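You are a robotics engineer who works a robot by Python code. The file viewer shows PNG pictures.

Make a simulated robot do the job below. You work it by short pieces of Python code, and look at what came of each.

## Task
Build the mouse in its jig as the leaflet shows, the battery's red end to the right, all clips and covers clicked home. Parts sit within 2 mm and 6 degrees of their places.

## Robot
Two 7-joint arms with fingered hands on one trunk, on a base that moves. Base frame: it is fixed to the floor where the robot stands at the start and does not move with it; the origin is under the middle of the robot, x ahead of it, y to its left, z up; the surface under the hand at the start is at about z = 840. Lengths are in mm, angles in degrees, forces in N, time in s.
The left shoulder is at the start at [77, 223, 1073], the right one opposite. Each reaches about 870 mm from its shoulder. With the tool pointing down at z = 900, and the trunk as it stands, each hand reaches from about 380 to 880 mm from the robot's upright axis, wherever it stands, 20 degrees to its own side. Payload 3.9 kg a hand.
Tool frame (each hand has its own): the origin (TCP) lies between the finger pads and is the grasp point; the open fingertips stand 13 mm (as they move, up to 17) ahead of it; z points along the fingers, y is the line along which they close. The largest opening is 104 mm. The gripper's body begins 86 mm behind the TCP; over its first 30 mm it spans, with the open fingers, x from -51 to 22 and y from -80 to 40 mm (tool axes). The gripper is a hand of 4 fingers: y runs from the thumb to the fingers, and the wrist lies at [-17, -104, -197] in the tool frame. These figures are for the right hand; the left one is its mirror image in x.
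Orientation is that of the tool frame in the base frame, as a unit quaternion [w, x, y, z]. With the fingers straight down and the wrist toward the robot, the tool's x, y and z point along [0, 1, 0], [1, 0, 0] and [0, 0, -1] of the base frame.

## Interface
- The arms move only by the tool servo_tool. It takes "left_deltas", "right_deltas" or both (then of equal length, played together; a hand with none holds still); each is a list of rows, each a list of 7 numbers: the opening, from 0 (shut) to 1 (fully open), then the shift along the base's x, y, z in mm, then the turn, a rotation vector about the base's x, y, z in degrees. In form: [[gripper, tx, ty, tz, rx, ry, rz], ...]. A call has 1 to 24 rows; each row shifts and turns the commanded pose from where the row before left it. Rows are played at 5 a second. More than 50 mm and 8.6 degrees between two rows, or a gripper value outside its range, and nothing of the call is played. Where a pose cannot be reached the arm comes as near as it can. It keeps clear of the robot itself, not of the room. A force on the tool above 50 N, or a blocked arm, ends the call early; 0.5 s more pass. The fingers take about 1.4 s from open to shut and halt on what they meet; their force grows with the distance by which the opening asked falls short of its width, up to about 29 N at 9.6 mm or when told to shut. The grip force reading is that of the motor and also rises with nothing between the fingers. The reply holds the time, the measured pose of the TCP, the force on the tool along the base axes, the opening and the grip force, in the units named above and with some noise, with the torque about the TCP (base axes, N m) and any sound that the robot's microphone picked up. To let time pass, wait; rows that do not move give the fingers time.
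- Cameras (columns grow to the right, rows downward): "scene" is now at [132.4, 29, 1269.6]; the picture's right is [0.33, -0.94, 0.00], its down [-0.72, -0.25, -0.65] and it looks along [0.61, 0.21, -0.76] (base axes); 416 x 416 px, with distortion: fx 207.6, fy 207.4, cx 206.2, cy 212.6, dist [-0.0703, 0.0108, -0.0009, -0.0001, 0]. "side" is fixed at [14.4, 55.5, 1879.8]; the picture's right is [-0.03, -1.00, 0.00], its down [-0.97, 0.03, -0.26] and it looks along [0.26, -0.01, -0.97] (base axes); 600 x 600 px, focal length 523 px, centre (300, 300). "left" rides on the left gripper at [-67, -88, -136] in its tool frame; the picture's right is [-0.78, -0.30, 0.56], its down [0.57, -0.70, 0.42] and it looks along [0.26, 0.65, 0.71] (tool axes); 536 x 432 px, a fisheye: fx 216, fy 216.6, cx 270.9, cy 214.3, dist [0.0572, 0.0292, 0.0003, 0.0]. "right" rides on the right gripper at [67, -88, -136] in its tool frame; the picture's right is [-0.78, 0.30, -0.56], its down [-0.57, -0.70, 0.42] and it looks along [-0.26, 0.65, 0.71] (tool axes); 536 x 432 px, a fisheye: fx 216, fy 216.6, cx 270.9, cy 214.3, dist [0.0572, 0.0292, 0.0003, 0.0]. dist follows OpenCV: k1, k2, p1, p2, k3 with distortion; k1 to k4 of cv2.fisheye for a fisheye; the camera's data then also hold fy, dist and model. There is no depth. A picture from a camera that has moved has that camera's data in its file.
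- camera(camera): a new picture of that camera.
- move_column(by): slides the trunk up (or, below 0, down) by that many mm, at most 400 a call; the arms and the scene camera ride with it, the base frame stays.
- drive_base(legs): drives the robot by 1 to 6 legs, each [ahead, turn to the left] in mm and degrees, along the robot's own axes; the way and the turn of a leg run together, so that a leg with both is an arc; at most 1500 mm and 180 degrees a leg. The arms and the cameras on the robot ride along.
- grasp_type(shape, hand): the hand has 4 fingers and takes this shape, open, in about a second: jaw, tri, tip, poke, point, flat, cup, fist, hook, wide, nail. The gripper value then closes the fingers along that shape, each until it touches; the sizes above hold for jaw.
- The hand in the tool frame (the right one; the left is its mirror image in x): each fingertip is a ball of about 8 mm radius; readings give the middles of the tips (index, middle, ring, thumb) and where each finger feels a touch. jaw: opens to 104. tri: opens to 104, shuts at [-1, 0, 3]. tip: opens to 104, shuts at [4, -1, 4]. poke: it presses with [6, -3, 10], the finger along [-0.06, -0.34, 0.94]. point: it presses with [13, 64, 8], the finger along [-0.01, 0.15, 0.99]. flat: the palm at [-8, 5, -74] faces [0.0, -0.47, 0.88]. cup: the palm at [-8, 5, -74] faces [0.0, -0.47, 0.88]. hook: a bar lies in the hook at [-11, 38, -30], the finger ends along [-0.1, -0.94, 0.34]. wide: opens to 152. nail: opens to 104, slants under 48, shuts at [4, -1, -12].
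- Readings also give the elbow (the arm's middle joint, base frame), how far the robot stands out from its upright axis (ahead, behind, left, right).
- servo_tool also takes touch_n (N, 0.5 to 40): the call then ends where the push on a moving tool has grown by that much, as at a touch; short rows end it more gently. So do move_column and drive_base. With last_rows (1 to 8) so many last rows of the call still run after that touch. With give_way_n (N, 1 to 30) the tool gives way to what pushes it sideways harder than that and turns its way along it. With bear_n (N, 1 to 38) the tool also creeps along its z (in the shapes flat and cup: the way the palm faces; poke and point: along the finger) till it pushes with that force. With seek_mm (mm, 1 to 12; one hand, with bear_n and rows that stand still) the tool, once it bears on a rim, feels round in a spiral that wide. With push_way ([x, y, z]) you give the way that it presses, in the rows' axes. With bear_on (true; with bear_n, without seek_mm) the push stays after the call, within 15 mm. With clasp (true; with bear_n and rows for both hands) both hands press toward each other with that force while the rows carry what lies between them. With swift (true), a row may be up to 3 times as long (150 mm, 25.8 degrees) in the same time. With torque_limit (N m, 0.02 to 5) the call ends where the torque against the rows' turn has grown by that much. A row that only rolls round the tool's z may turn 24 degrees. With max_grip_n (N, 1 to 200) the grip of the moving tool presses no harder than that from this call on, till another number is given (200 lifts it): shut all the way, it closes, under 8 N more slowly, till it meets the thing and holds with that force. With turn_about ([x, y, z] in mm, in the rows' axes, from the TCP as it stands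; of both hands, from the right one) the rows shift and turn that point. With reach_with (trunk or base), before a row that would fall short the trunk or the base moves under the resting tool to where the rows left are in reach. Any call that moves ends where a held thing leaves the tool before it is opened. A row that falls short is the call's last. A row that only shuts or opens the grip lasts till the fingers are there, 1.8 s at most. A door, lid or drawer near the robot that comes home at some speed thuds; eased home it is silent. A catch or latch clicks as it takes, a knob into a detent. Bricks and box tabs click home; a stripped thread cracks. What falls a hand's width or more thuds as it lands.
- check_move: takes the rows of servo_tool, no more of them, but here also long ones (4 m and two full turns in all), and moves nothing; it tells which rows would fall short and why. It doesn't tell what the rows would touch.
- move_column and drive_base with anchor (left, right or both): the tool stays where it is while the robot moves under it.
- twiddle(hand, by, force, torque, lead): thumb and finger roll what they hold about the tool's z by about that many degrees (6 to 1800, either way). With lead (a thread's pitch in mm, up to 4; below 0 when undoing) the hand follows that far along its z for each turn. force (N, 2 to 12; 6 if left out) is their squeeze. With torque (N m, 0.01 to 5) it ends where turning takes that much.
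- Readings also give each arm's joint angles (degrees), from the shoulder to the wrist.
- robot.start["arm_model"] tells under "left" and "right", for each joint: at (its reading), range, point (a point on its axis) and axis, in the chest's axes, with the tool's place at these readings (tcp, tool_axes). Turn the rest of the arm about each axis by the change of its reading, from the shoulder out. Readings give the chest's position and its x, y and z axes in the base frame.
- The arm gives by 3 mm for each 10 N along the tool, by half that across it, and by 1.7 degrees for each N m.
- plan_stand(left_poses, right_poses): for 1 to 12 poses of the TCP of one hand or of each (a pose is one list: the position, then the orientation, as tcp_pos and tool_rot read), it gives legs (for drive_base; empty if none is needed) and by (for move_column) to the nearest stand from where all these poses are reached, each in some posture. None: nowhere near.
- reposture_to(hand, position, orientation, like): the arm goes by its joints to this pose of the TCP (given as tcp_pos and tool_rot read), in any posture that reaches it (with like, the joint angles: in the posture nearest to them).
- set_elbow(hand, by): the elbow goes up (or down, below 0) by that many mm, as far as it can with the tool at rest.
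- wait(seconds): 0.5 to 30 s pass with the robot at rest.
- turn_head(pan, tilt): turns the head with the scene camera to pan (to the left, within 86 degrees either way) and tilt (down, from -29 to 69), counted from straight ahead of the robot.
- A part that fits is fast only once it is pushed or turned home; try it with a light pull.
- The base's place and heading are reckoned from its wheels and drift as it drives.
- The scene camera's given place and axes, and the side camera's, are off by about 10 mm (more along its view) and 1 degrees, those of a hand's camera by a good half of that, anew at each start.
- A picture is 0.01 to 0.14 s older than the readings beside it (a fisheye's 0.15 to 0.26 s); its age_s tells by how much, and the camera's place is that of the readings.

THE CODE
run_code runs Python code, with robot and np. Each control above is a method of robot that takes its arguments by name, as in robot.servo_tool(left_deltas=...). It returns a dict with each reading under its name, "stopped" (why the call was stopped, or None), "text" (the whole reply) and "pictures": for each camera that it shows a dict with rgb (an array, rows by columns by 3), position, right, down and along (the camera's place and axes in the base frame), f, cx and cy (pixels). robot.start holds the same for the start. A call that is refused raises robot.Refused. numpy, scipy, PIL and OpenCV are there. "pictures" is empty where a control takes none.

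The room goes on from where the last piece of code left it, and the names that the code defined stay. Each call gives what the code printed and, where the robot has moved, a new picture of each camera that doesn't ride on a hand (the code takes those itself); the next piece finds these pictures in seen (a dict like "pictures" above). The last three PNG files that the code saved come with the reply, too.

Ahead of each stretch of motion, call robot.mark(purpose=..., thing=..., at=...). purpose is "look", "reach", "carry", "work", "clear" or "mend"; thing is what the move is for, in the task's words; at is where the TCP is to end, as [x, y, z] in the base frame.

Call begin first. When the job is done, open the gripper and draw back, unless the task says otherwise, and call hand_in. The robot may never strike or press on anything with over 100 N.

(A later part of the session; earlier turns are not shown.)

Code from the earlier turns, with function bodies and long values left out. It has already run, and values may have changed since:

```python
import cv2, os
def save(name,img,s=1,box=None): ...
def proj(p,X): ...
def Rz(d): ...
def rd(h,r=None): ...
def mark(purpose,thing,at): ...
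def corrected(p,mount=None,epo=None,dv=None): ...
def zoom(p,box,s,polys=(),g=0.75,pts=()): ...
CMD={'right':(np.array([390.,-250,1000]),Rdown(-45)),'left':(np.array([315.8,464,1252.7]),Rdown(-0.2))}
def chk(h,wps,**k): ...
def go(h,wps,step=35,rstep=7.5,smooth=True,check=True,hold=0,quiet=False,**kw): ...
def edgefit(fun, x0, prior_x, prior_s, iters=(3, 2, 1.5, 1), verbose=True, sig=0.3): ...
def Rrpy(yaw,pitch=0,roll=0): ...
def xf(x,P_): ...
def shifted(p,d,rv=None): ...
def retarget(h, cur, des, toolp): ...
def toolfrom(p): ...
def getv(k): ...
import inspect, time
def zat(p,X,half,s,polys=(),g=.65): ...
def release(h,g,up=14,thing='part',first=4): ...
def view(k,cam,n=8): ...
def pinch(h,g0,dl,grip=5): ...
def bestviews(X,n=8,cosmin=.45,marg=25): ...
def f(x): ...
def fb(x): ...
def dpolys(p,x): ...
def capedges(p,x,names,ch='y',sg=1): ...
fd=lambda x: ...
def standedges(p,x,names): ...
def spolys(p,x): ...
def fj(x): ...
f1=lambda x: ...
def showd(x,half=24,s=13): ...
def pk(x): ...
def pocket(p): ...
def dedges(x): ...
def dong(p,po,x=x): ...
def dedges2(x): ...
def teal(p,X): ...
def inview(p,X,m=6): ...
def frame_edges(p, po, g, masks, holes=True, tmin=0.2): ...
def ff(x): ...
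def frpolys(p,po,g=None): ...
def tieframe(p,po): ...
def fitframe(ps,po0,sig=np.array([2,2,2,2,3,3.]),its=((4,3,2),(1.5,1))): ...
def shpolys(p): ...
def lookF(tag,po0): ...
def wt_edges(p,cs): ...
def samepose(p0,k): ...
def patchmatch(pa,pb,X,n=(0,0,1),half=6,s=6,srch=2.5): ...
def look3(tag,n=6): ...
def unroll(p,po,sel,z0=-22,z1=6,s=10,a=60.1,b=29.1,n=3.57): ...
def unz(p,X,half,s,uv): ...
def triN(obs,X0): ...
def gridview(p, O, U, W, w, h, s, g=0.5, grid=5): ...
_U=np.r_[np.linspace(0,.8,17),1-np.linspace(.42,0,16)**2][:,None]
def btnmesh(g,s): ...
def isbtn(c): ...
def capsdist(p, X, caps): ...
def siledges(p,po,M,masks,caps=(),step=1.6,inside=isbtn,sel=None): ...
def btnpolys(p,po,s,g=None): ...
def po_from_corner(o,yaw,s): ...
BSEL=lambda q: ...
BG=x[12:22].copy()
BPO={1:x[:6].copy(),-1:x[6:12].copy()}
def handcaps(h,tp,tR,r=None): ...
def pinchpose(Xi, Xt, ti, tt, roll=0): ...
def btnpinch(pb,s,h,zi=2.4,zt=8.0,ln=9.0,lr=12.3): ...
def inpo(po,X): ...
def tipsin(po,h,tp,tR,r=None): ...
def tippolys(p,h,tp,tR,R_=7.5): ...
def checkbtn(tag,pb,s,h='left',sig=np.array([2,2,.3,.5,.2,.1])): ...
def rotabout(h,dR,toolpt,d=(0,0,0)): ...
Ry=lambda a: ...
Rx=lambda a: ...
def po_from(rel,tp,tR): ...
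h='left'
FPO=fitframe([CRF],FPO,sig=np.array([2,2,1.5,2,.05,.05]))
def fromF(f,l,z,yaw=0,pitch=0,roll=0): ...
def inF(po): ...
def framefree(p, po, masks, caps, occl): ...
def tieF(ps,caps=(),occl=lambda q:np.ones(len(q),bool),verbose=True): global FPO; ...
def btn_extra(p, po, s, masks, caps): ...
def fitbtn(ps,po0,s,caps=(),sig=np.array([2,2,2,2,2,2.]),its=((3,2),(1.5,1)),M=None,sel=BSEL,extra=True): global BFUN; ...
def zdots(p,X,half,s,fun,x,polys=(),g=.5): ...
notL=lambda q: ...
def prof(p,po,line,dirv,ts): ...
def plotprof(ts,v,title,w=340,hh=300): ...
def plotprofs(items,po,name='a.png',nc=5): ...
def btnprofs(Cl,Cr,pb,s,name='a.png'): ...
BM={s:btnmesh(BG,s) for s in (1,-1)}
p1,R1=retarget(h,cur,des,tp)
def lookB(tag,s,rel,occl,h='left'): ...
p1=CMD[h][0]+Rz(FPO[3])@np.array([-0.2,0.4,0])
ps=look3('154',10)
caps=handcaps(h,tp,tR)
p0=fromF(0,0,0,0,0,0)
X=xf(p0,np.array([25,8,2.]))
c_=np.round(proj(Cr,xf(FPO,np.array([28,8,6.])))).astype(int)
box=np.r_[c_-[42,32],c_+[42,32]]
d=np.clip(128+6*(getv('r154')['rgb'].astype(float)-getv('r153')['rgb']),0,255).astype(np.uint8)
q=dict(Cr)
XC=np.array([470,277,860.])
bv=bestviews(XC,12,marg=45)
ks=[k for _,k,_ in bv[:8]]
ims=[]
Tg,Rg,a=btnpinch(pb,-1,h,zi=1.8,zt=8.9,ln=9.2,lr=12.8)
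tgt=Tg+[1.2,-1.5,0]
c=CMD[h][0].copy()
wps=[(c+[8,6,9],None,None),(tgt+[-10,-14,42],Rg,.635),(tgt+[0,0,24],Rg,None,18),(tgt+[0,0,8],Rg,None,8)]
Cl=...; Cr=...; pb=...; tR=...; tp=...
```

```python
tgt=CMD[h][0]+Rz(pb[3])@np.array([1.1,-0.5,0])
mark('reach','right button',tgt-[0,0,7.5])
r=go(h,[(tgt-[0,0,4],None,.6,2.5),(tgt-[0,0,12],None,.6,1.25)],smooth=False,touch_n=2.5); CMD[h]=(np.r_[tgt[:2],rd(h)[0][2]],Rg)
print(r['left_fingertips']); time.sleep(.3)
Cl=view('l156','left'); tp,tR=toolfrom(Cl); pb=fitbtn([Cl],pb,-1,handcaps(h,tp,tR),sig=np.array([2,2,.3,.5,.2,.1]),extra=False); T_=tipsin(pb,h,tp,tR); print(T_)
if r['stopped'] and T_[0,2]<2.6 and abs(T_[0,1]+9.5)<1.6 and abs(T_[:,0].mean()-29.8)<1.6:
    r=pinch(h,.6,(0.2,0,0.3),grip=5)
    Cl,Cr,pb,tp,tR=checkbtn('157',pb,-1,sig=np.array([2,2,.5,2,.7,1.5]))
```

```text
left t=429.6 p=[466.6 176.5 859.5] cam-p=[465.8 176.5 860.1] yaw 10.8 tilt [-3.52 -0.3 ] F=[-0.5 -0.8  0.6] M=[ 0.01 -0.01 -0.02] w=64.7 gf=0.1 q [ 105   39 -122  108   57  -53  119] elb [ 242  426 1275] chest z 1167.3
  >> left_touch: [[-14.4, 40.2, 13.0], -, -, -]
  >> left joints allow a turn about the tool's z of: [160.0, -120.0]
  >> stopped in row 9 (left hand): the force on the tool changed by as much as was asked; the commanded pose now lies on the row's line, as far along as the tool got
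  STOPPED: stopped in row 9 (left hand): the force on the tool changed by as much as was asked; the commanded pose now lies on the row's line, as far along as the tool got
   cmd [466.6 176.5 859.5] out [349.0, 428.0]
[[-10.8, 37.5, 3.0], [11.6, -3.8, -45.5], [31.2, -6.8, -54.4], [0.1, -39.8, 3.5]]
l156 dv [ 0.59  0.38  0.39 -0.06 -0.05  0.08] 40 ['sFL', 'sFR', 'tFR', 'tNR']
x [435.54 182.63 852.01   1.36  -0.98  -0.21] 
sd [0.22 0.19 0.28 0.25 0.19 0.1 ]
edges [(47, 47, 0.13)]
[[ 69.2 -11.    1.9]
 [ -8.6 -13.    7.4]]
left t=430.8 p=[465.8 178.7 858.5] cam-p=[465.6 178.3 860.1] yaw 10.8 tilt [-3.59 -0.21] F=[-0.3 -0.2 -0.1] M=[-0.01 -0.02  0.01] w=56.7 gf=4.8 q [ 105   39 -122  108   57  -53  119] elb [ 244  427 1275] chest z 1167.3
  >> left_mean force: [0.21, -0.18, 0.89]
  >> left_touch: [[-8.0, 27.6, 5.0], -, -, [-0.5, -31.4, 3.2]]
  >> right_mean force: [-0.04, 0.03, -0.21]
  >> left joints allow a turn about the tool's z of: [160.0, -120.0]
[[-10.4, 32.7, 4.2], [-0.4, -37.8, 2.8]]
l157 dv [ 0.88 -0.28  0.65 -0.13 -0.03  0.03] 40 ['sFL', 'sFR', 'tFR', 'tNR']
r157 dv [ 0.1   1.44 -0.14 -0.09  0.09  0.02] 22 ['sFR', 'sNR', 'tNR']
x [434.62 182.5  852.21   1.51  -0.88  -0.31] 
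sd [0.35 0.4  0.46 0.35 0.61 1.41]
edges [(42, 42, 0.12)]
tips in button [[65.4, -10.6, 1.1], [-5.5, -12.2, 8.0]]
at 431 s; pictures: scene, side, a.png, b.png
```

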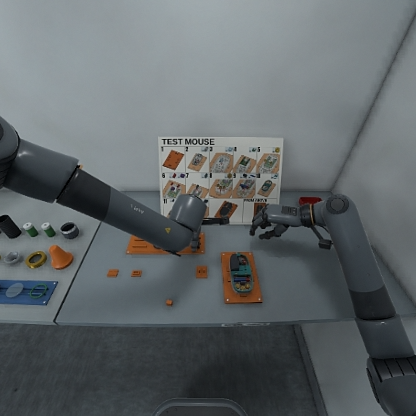

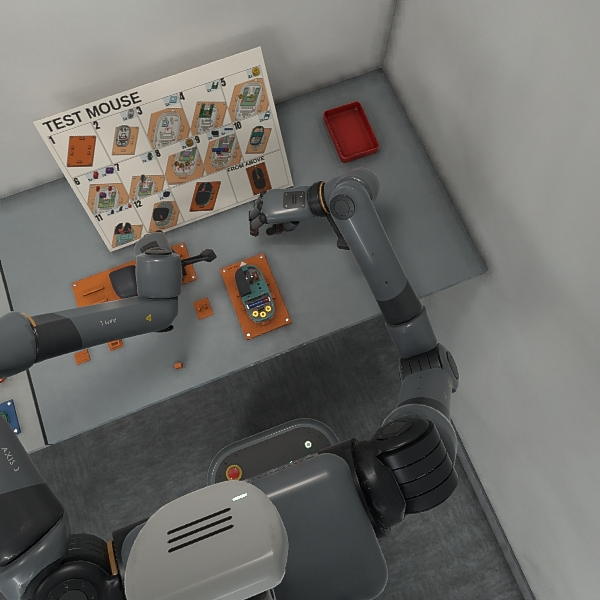

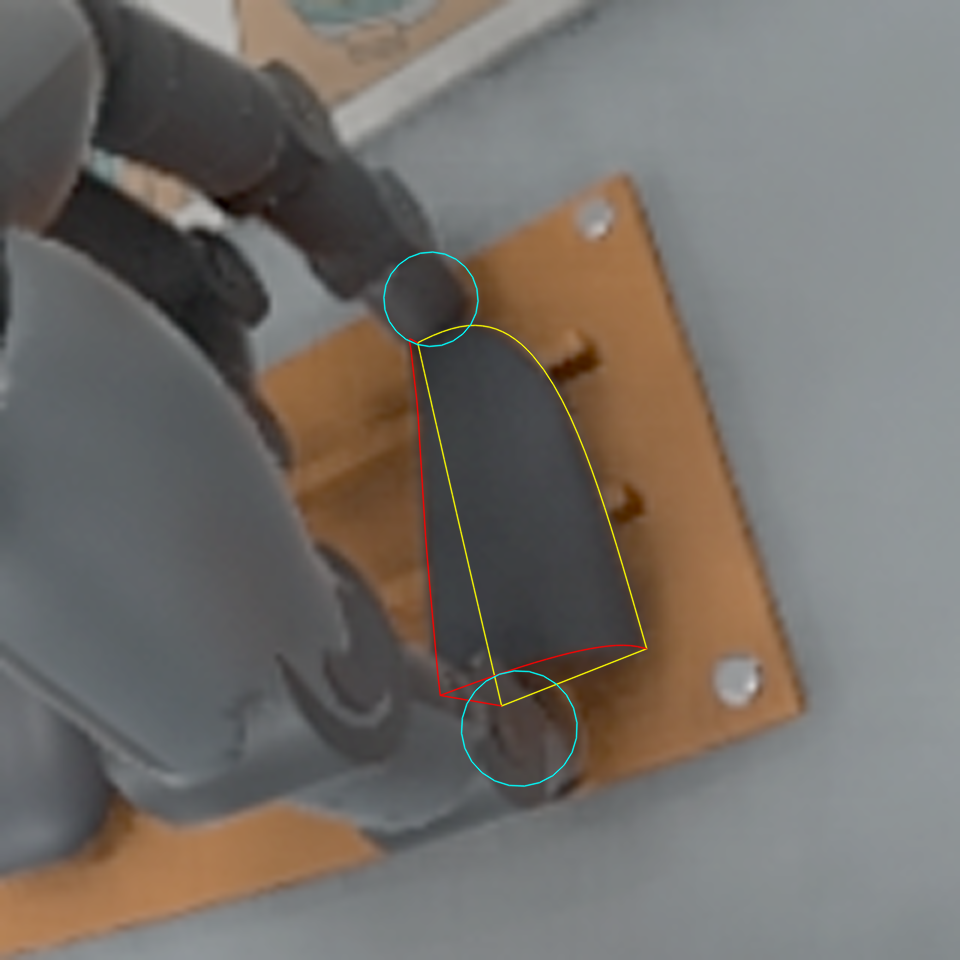

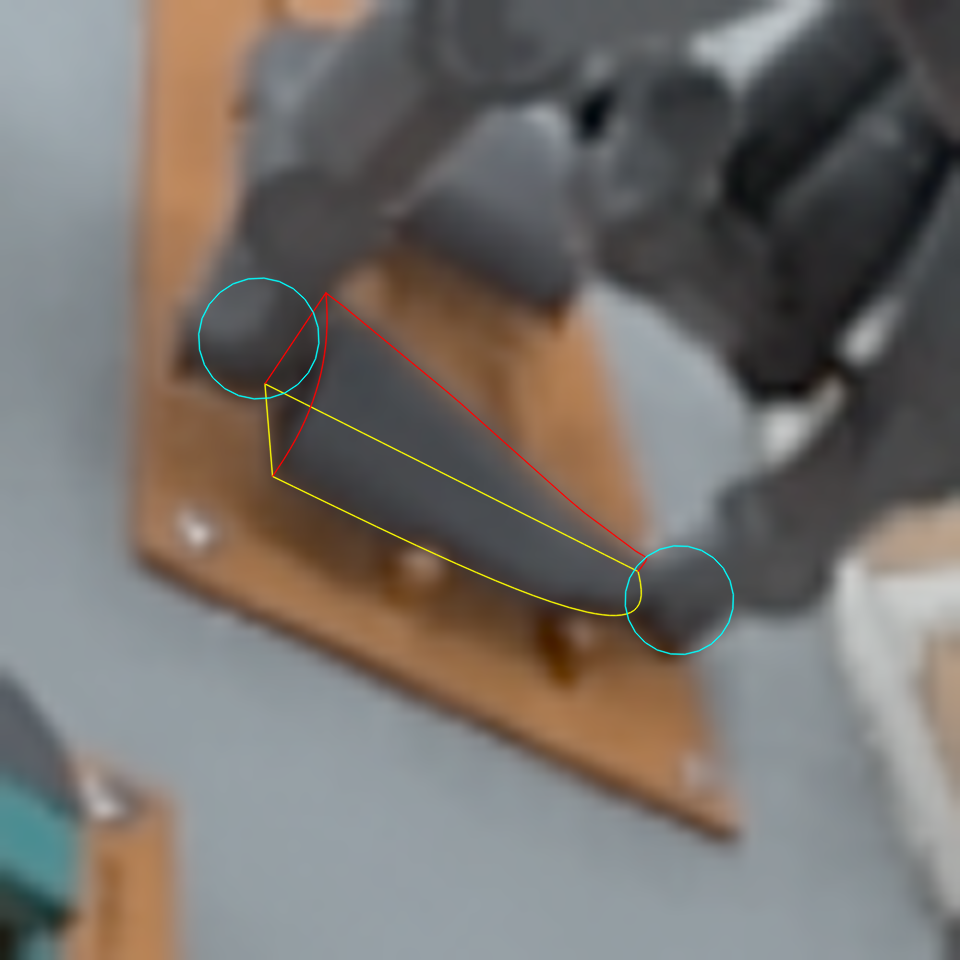

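```python
rel0=(tR.T@(pb[:3]-tp),tR.T@Rrpy(*pb[3:6]))
des=fromF(0,-1.8,8,0,-2.2,0); cur=pb.copy(); cur[5]=0
p1,R1=retarget(h,cur,des,tp); p1=p1-(CMD[h][0]-tp)+[2.4,-1.8,.6]; print(p1,CMD[h][0]-tp)
c=CMD[h][0].copy(); d=p1-c; d[2]=0; n=d/np.linalg.norm(d)
wps=[(c+[0,0,6],None,None,3),(c+[0,0,22],None,None,8),(np.r_[(c+n*40)[:2],904],None,None,24),(np.r_[(p1-n*30)[:2],911],R1,None,28),(np.r_[(p1-n*3)[:2],908],R1,None,14),(np.r_[p1[:2],898],R1,None,10),(p1,R1,None,5)]
if chk(h,wps):
    mark('carry','right button',p1); r=go(h,wps,hold=3); print(r['left_fingertips'])
    notF=lambda q:q[:,0]<-2
    ps=look3('158',10); tp,tR=toolfrom(ps[0]); caps=handcaps(h,tp,tR); Cl,Cr=tieF(ps,caps,notF); tp,tR=toolfrom(Cl); caps=handcaps(h,tp,tR); p0=po_from(rel0,tp,tR); print(inF(p0))
    pb=fitbtn([Cl,Cr],p0,-1,caps,sig=np.array([1,1,1,1.,1.,1.]),extra=False); print(inF(pb))
    X=xf(pb,np.array([25,-14,2.]))
    save('a.png',np.hstack([zdots(Cl,X,60,7,BFUN,pb,g=.45),zdots(Cr,X,52,8,BFUN,pb,g=.45)[:832][np.linspace(0,831,840).astype(int)]]))
    save('b.png',np.hstack([zat(Cl,X,60,7,btnpolys(Cl,p0,-1),g=.45),zat(Cr,X,60,7,btnpolys(Cr,p0,-1),g=.45)]))
```

```text
[378.67337265  28.05722946 884.83252442] [ 1.68192722 -2.23086261 -0.84011159]
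18 rows: every row is in reach
left t=435.1 p=[376.9  30.6 883.2] cam-p=[375.8  30.4 885.8] yaw 10.9 tilt [-2.44 -0.34] F=[0.4 0.4 0.5] M=[0.03 0.01 0.  ] w=56.6 gf=4.9 q [ 111   20 -111  107   67  -67  130] elb [ 249  318 1280] chest z 1167.7
  >> left_mean force: [0.1, 0.19, 0.02]
  >> left_touch: [[-9.0, 28.0, 5.4], -, -, [-0.9, -30.6, 2.9]]
  >> right_mean force: [-0.08, 0.19, 0.12]
  >> left joints allow a turn about the tool's z of: [190.0, -80.0]
   cmd [378.7  28.1 884.8] out [286.0, 427.0]
[[-10.4, 32.7, 4.2], [11.7, -1.5, -55.5], [30.4, -4.9, -63.5], [-0.4, -37.8, 2.8]]
l158 dv [ 0.27 -0.43  0.4  -0.01  0.06 -0.12] 47 ['sFL', 'sFR', 'sNL', 'sNR']
r158 dv [ 0.04  1.34 -0.04 -0.08  0.09  0.02] 23 ['sFR', 'sNR', 'tNR']
tie [[0.01, 0.17, -0.03], [-0.3, 0.31, -0.56]] [33, 29, 28, 19, 29, 26, 8] FPO [344.71  36.21 867.07   1.29]
[-0.18 -1.65  9.98  0.13 -1.94 -0.35]
x [344.34  34.55 876.34   1.49  -1.38  -0.05] 
sd [0.48 0.58 0.62 0.8  0.68 0.9 ]
edges [(9, 9, 0.12), (14, 14, 0.1)]
[-0.41 -1.65  9.27  0.2  -1.38 -0.05]
at 435 s; pictures: scene, side, a.png, b.png
```

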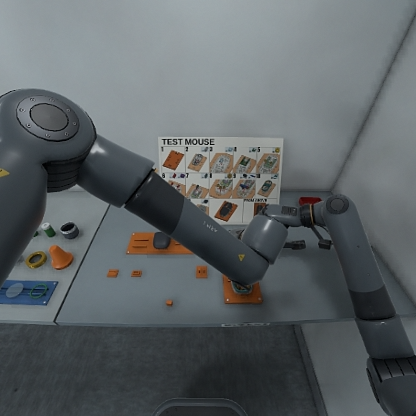

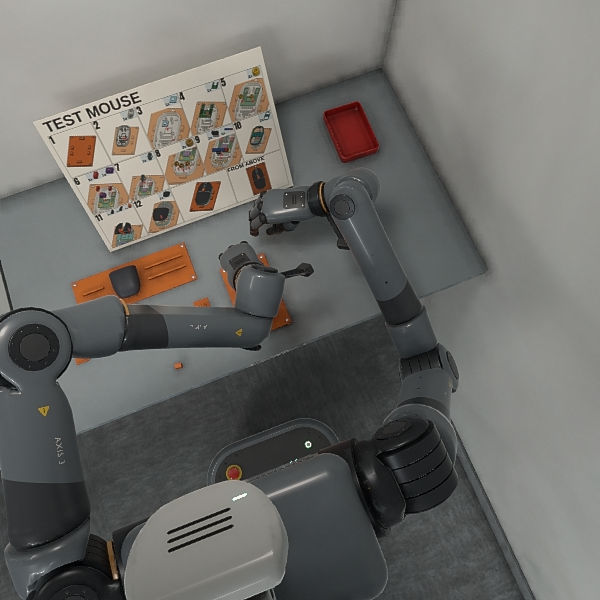

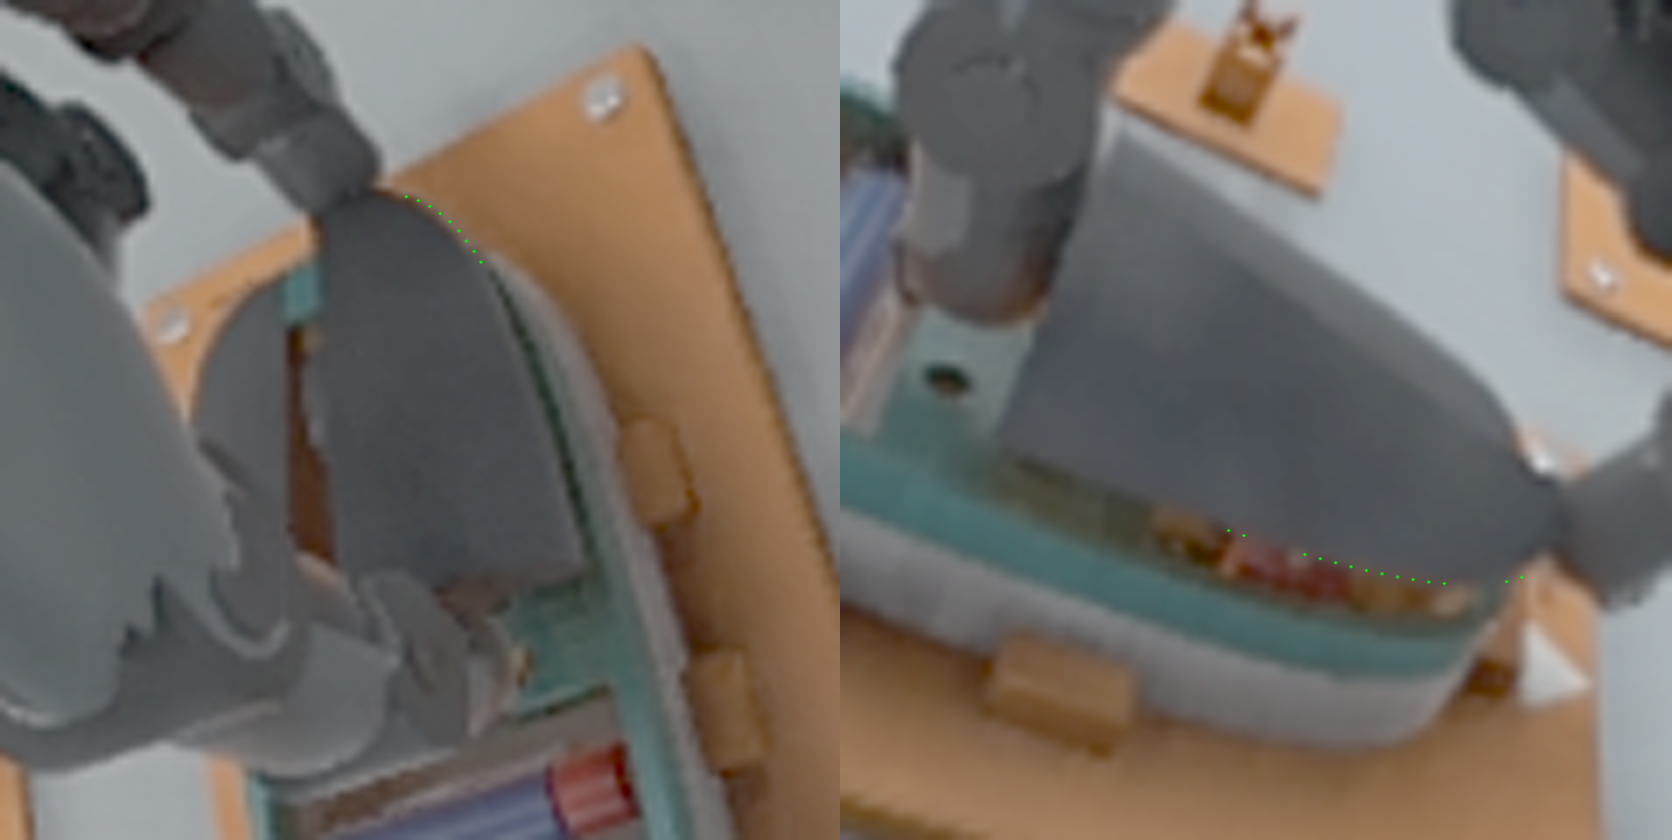

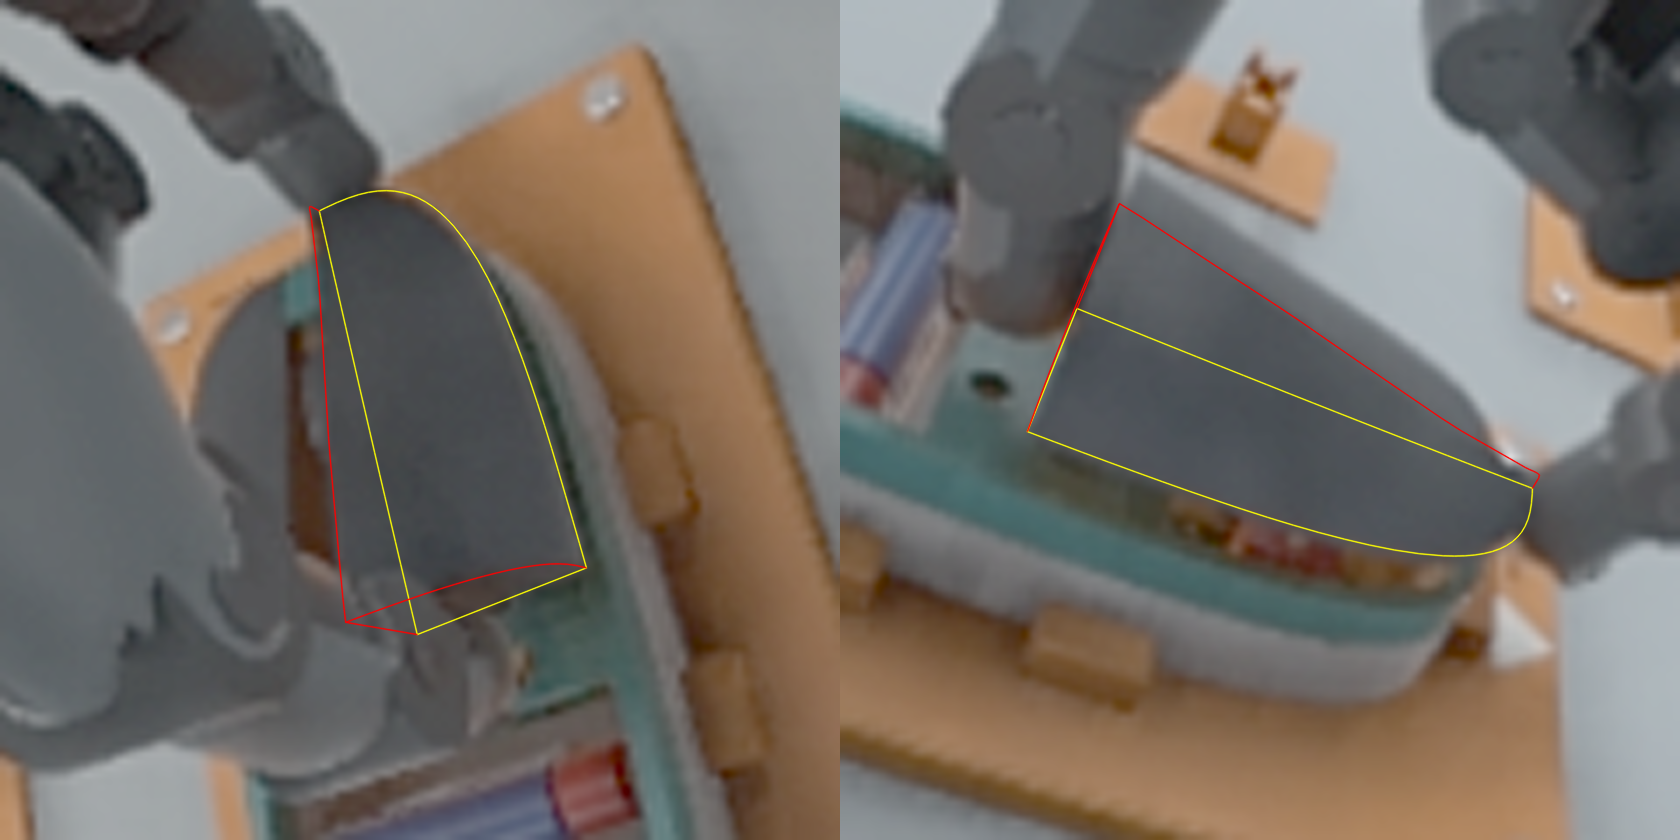

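```python
FPO=np.array([344.56,36.46,867.07,1.44,0,0]); _l,CRS=tieF([corrected(getv(k)) for k in ('l154','r154')],(),notL)
def btnprofsR(Cl,Cr,pb,name='a.png'):
    s=-1; M=BM[s][:_U.size*19].reshape(-1,19,3); top=M[:,-1]; out=M[:,0]; L=np.linspace
    cr=lambda f:np.c_[f,np.full(len(f),s*BG[1]),np.interp(f,top[:,0],top[:,2])]; ou=lambda f:np.c_[f,np.interp(f,out[:,0],out[:,1]),0*f]
    re=np.c_[np.zeros(10),L(-27.5,-21,10),L(2,4,10)]
    items=[('R rear (f)',Cr,re,(1,0,0)),('R outer f2-16 (l)',Cr,ou(L(2,16,20)),(0,1,0)),('R outer f22-45 (l)',Cr,ou(L(22,45,20)),(0,1,0)),('R crease f2-20 (z)',Cr,cr(L(2,20,20)),(0,0,1)),('R crease f25-45 (z)',Cr,cr(L(25,45,20)),(0,0,1)),
           ('L rear (f)',Cl,np.c_[np.zeros(10),L(-27,-20,10),np.zeros(10)],(1,0,0)),('L outer f2-20 (l)',Cl,ou(L(2,20,20)),(0,1,0)),('L outer f25-42 (l)',Cl,ou(L(25,42,20)),(0,1,0)),('L crease f12-24 (l)',Cl,cr(L(12,24,20)),(0,1,0)),('L crease f48-57 (l)',Cl,cr(L(48,57,20)),(0,1,0))]
    plotprofs(items,pb,name)
def lookR(tag,rel,new=True):
    ps=look3(tag,10) if new else [corrected(getv(c+tag)) for c in 'lr']; tp,tR=toolfrom(ps[0]); caps=handcaps(h,tp,tR); Cr=samepose(CRS,'r'+tag)
    m={}; x0=np.r_[FPO[[0,1,3]],np.zeros(3)]; ms=[{},{}]; mk=lambda x:np.r_[x[:2],FPO[2],x[2],0,0]
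    x=edgefit(lambda x:framefree(shifted(ps[0],x[3:]),mk(x),ms[0],caps,notF)+framefree(Cr,mk(x),ms[1],caps,lambda q:(q[:,0]<-2)),x0,x0,np.array([.15,.15,.15,.6,.6,.35]),iters=(2,1.2,1),verbose=False)
    print('frame moved',np.round(x[:3]-x0[:3],2),'left cam',np.round(x[3:],2)); Cl=shifted(ps[0],x[3:]); tp,tR=toolfrom(Cl); p0=po_from(rel,tp,tR); print('by the hand',inF(p0))
    btnprofsR(Cl,Cr,p0); X=xf(p0,np.array([25,-14,2.]))
    save('b.png',np.hstack([zat(Cl,X,60,7,g=.45),zat(Cr,X,60,7,g=.45)]))
    return Cl,Cr,p0,tp,tR
Cl,Cr,pb,tp,tR=lookR('158',rel0,False)
# the same profiles on the rack, as a reference for the model's edges
pk=fitbtn([corrected(getv('l155'))],BPO[-1],-1,sig=np.array([2,2,.3,.5,.2,.1]),extra=False); btnprofsR(corrected(getv('l155')),corrected(getv('r155')),pk,'c.png')
```

```text
tie [[-0.09, 0.05, 0.16], [0.1, -0.01, -0.15]] [46, 5, 42, 8, 8, 8, 21, 58, 45, 8, 8, 8, 8] FPO [344.55  36.44 867.07   1.47]
frame moved [-0.01  0.1  -0.06] left cam [-0.01  0.18 -0.02]
by the hand [-0.19 -1.63  9.98 -0.06 -1.94 -0.35]
x [435.72 182.83 851.96   1.09  -0.97  -0.21] 
sd [0.18 0.18 0.27 0.24 0.18 0.1 ]
edges [(64, 64, 0.13)]
at 435 s; pictures: a.png, b.png, c.png
```

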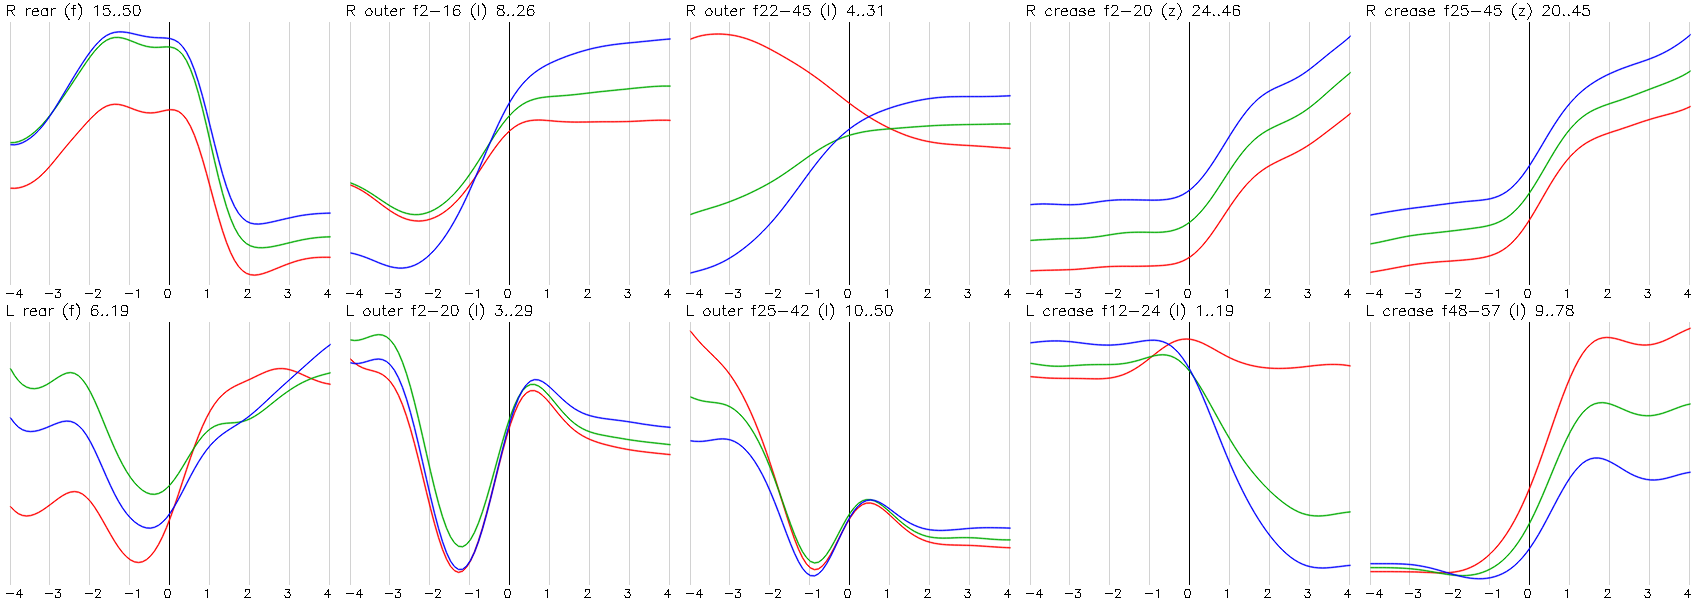

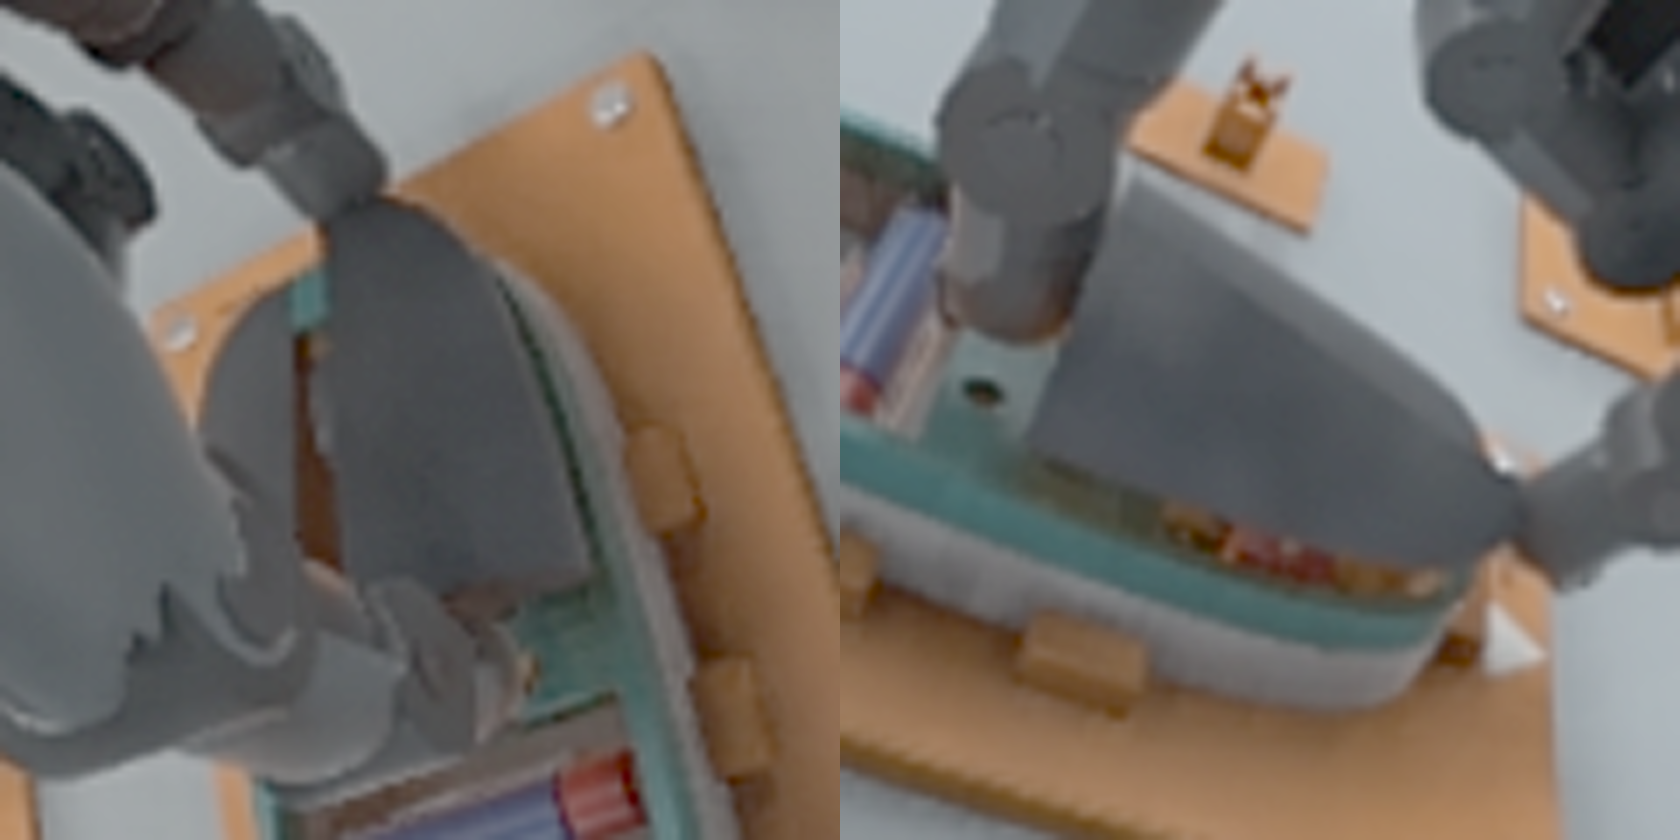

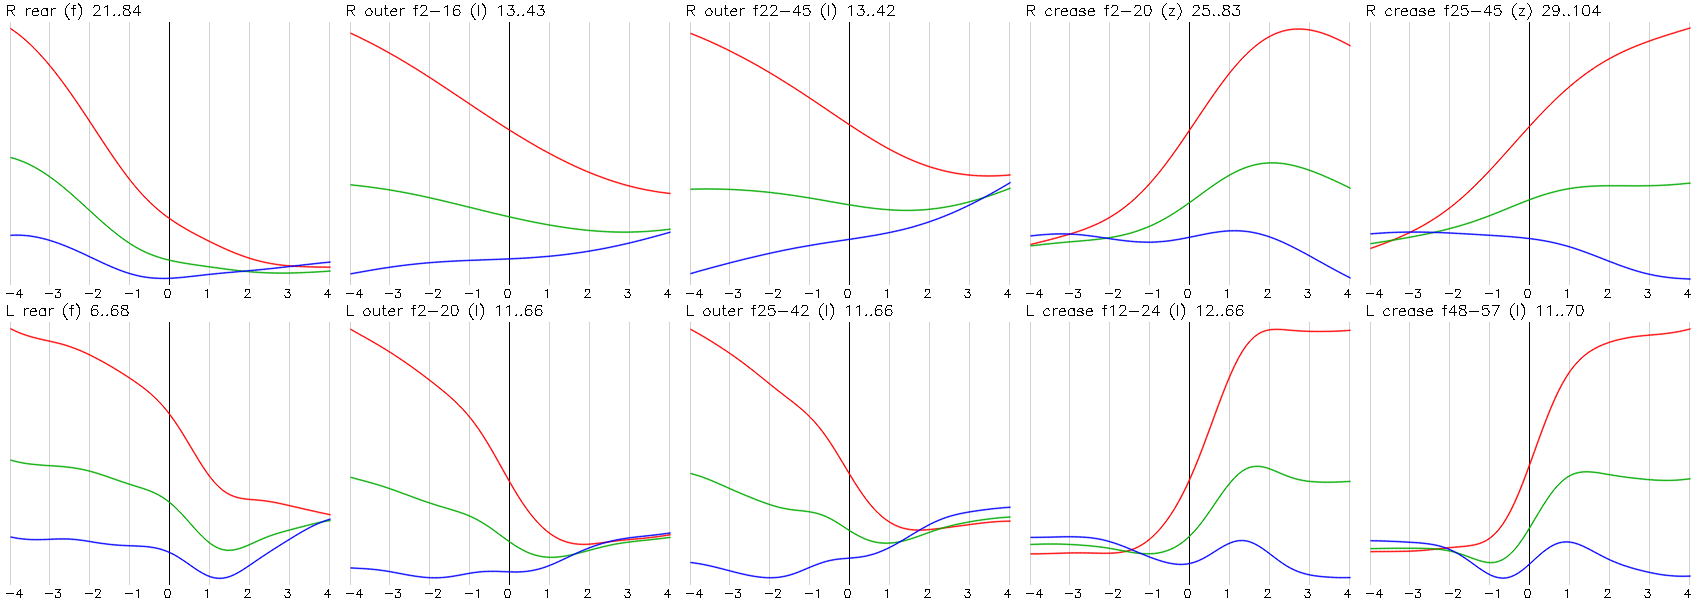

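```python
p1=CMD[h][0]+Rz(FPO[3])@np.array([-0.1,1.75,-6.0]); R1=CMD[h][1]
mark('carry','right button',p1)
r=go(h,[(p1+[0,0,3],None,None,2),(p1,None,None,1.5)],smooth=False,hold=3); print(r['left_fingertips'])
Cl,Cr,pb,tp,tR=lookR('159',rel0)
```

```text
left t=436.6 p=[377.4  32.5 879.3] cam-p=[375.9  30.5 881.1] yaw 10.8 tilt [-2.45 -0.35] F=[0.  0.1 0.3] M=[0.01 0.01 0.01] w=54.6 gf=5.3 q [ 110   20 -112  107   66  -66  130] elb [ 250  320 1273] chest z 1167.7
  >> left_mean force: [0.24, -0.3, -0.2]
  >> left_touch: [[-8.1, 28.0, 4.4], -, -, [-1.0, -30.5, 2.0]]
  >> right_mean force: [0.1, -0.13, -0.03]
  >> left joints allow a turn about the tool's z of: [190.0, -80.0]
   cmd [378.5  29.8 878.8] out [286.0, 428.0]
[[-9.8, 33.2, 4.5], [11.7, -1.5, -55.5], [30.4, -4.9, -63.5], [1.6, -39.1, 2.7]]
l159 dv [ 1.16  0.98 -0.12 -0.    0.07 -0.08] 48 ['sFL', 'sFR', 'sNL', 'sNR']
r159 dv [ 0.11  1.47 -0.01 -0.09  0.09  0.02] 22 ['sFR', 'sNR']
frame moved [-0.04  0.1  -0.09] left cam [-0.21  0.24  0.01]
by the hand [ 0.5  -0.08  4.77 -0.04 -1.92 -0.36]
at 437 s; pictures: scene, side, a.png, b.png
```

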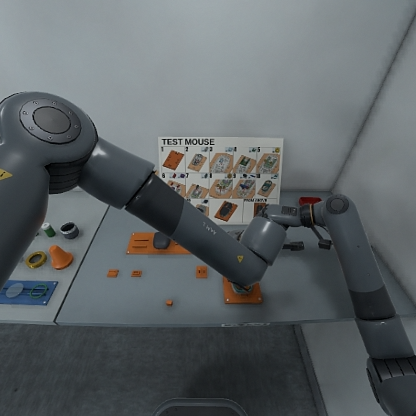

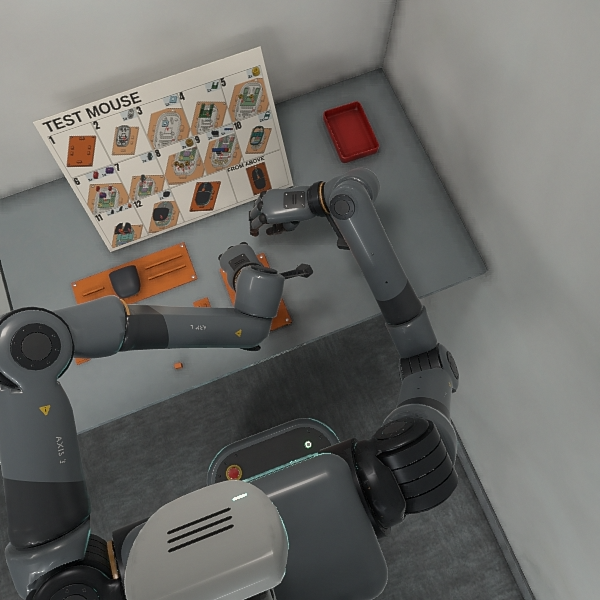

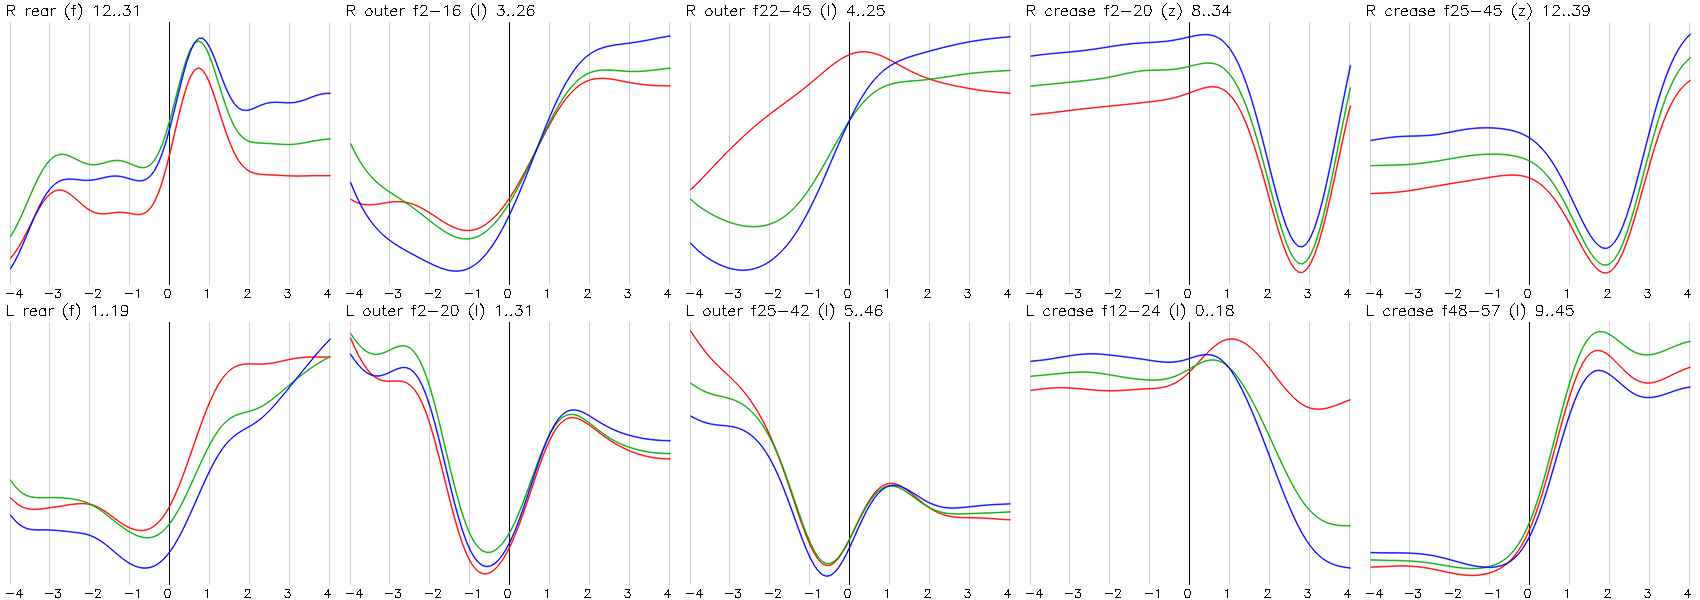

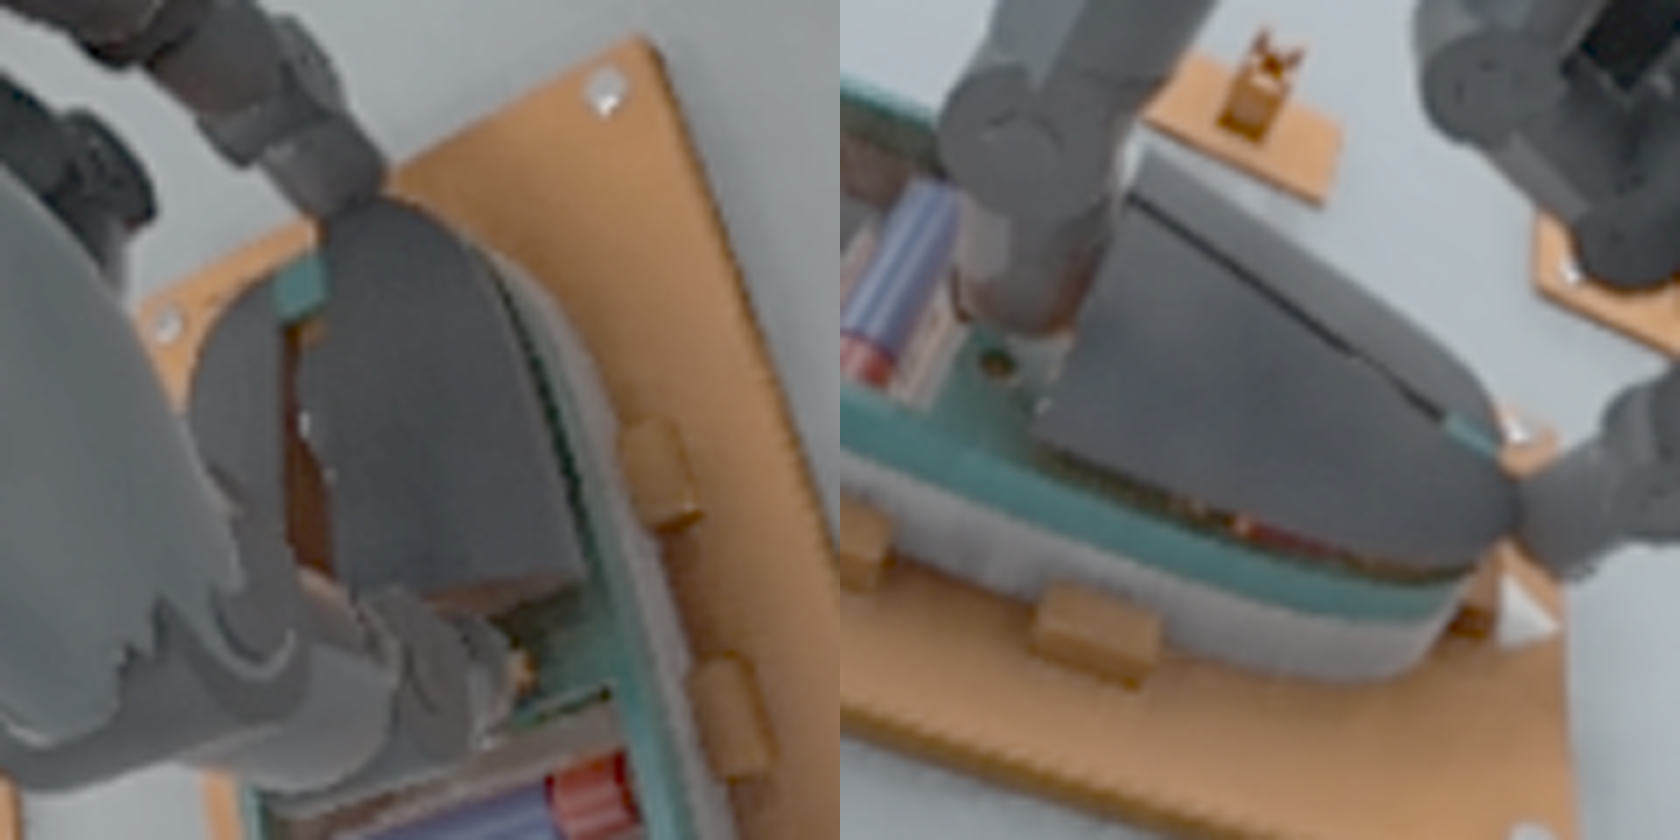

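```python
cur=fromF(1.1,0.5+0.2+0.0,5.3+.55,-1.1,-1.5,-2.6); cur[:3]=xf(FPO,np.array([1.1+9.5,-14+.55,5.3+.3]))-Rrpy(*cur[3:6])@np.array([9.5,-14,0])
rel0=(tR.T@(cur[:3]-tp),tR.T@Rrpy(*cur[3:6]))
des=fromF(0,0,3.9,0,-1.8,0)
p1,R1=retarget(h,cur,des,tp); print(inF(cur),p1-CMD[h][0])
mark('carry','right button',p1)
r=go(h,[(p1,R1,None,1.5)],rstep=1.5,smooth=False,hold=3); print(r['left_fingertips'])
Cl,Cr,pb,tp,tR=lookR('160',rel0)
```

```text
[ 1.39  0.72  4.72 -1.1  -1.5  -2.6 ] [-1.29899781 -0.52696017 -0.92758267]
left t=437.7 p=[375.4  31.5 876.2] cam-p=[374.4  30.8 878.3] yaw 11.8 tilt [-1.99  2.03] F=[-0.4 -0.2  0.3] M=[-0.02 -0.03  0.01] w=54.7 gf=4.5 q [ 111   17 -111  106   68  -69  130] elb [ 246  309 1275] chest z 1167.7
  >> left_mean force: [0.37, 0.4, -0.16]
  >> left_touch: [[-7.4, 28.0, 4.2], -, -, [-0.8, -30.7, 2.5]]
  >> right_mean force: [-0.15, -0.24, -0.22]
  >> left joints allow a turn about the tool's z of: [190.0, -80.0]
   cmd [377.2  29.3 877.9] out [287.0, 428.0]
[[-9.8, 33.2, 4.5], [11.7, -1.5, -55.5], [30.4, -4.9, -63.5], [1.6, -39.1, 2.7]]
l160 dv [ 0.83  0.76  0.96 -0.07  0.08 -0.11] 47 ['sFL', 'sFR', 'sNL', 'sNR']
r160 dv [ 0.2   1.56 -0.01 -0.09  0.09  0.02] 22 ['sFR', 'sNR']
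frame moved [-0.18  0.23 -0.1 ] left cam [ 0.03  0.16 -0.07]
by the hand [-0.16  0.48  2.82 -0.34 -1.99 -0.25]
at 438 s; pictures: scene, side, a.png, b.png
```

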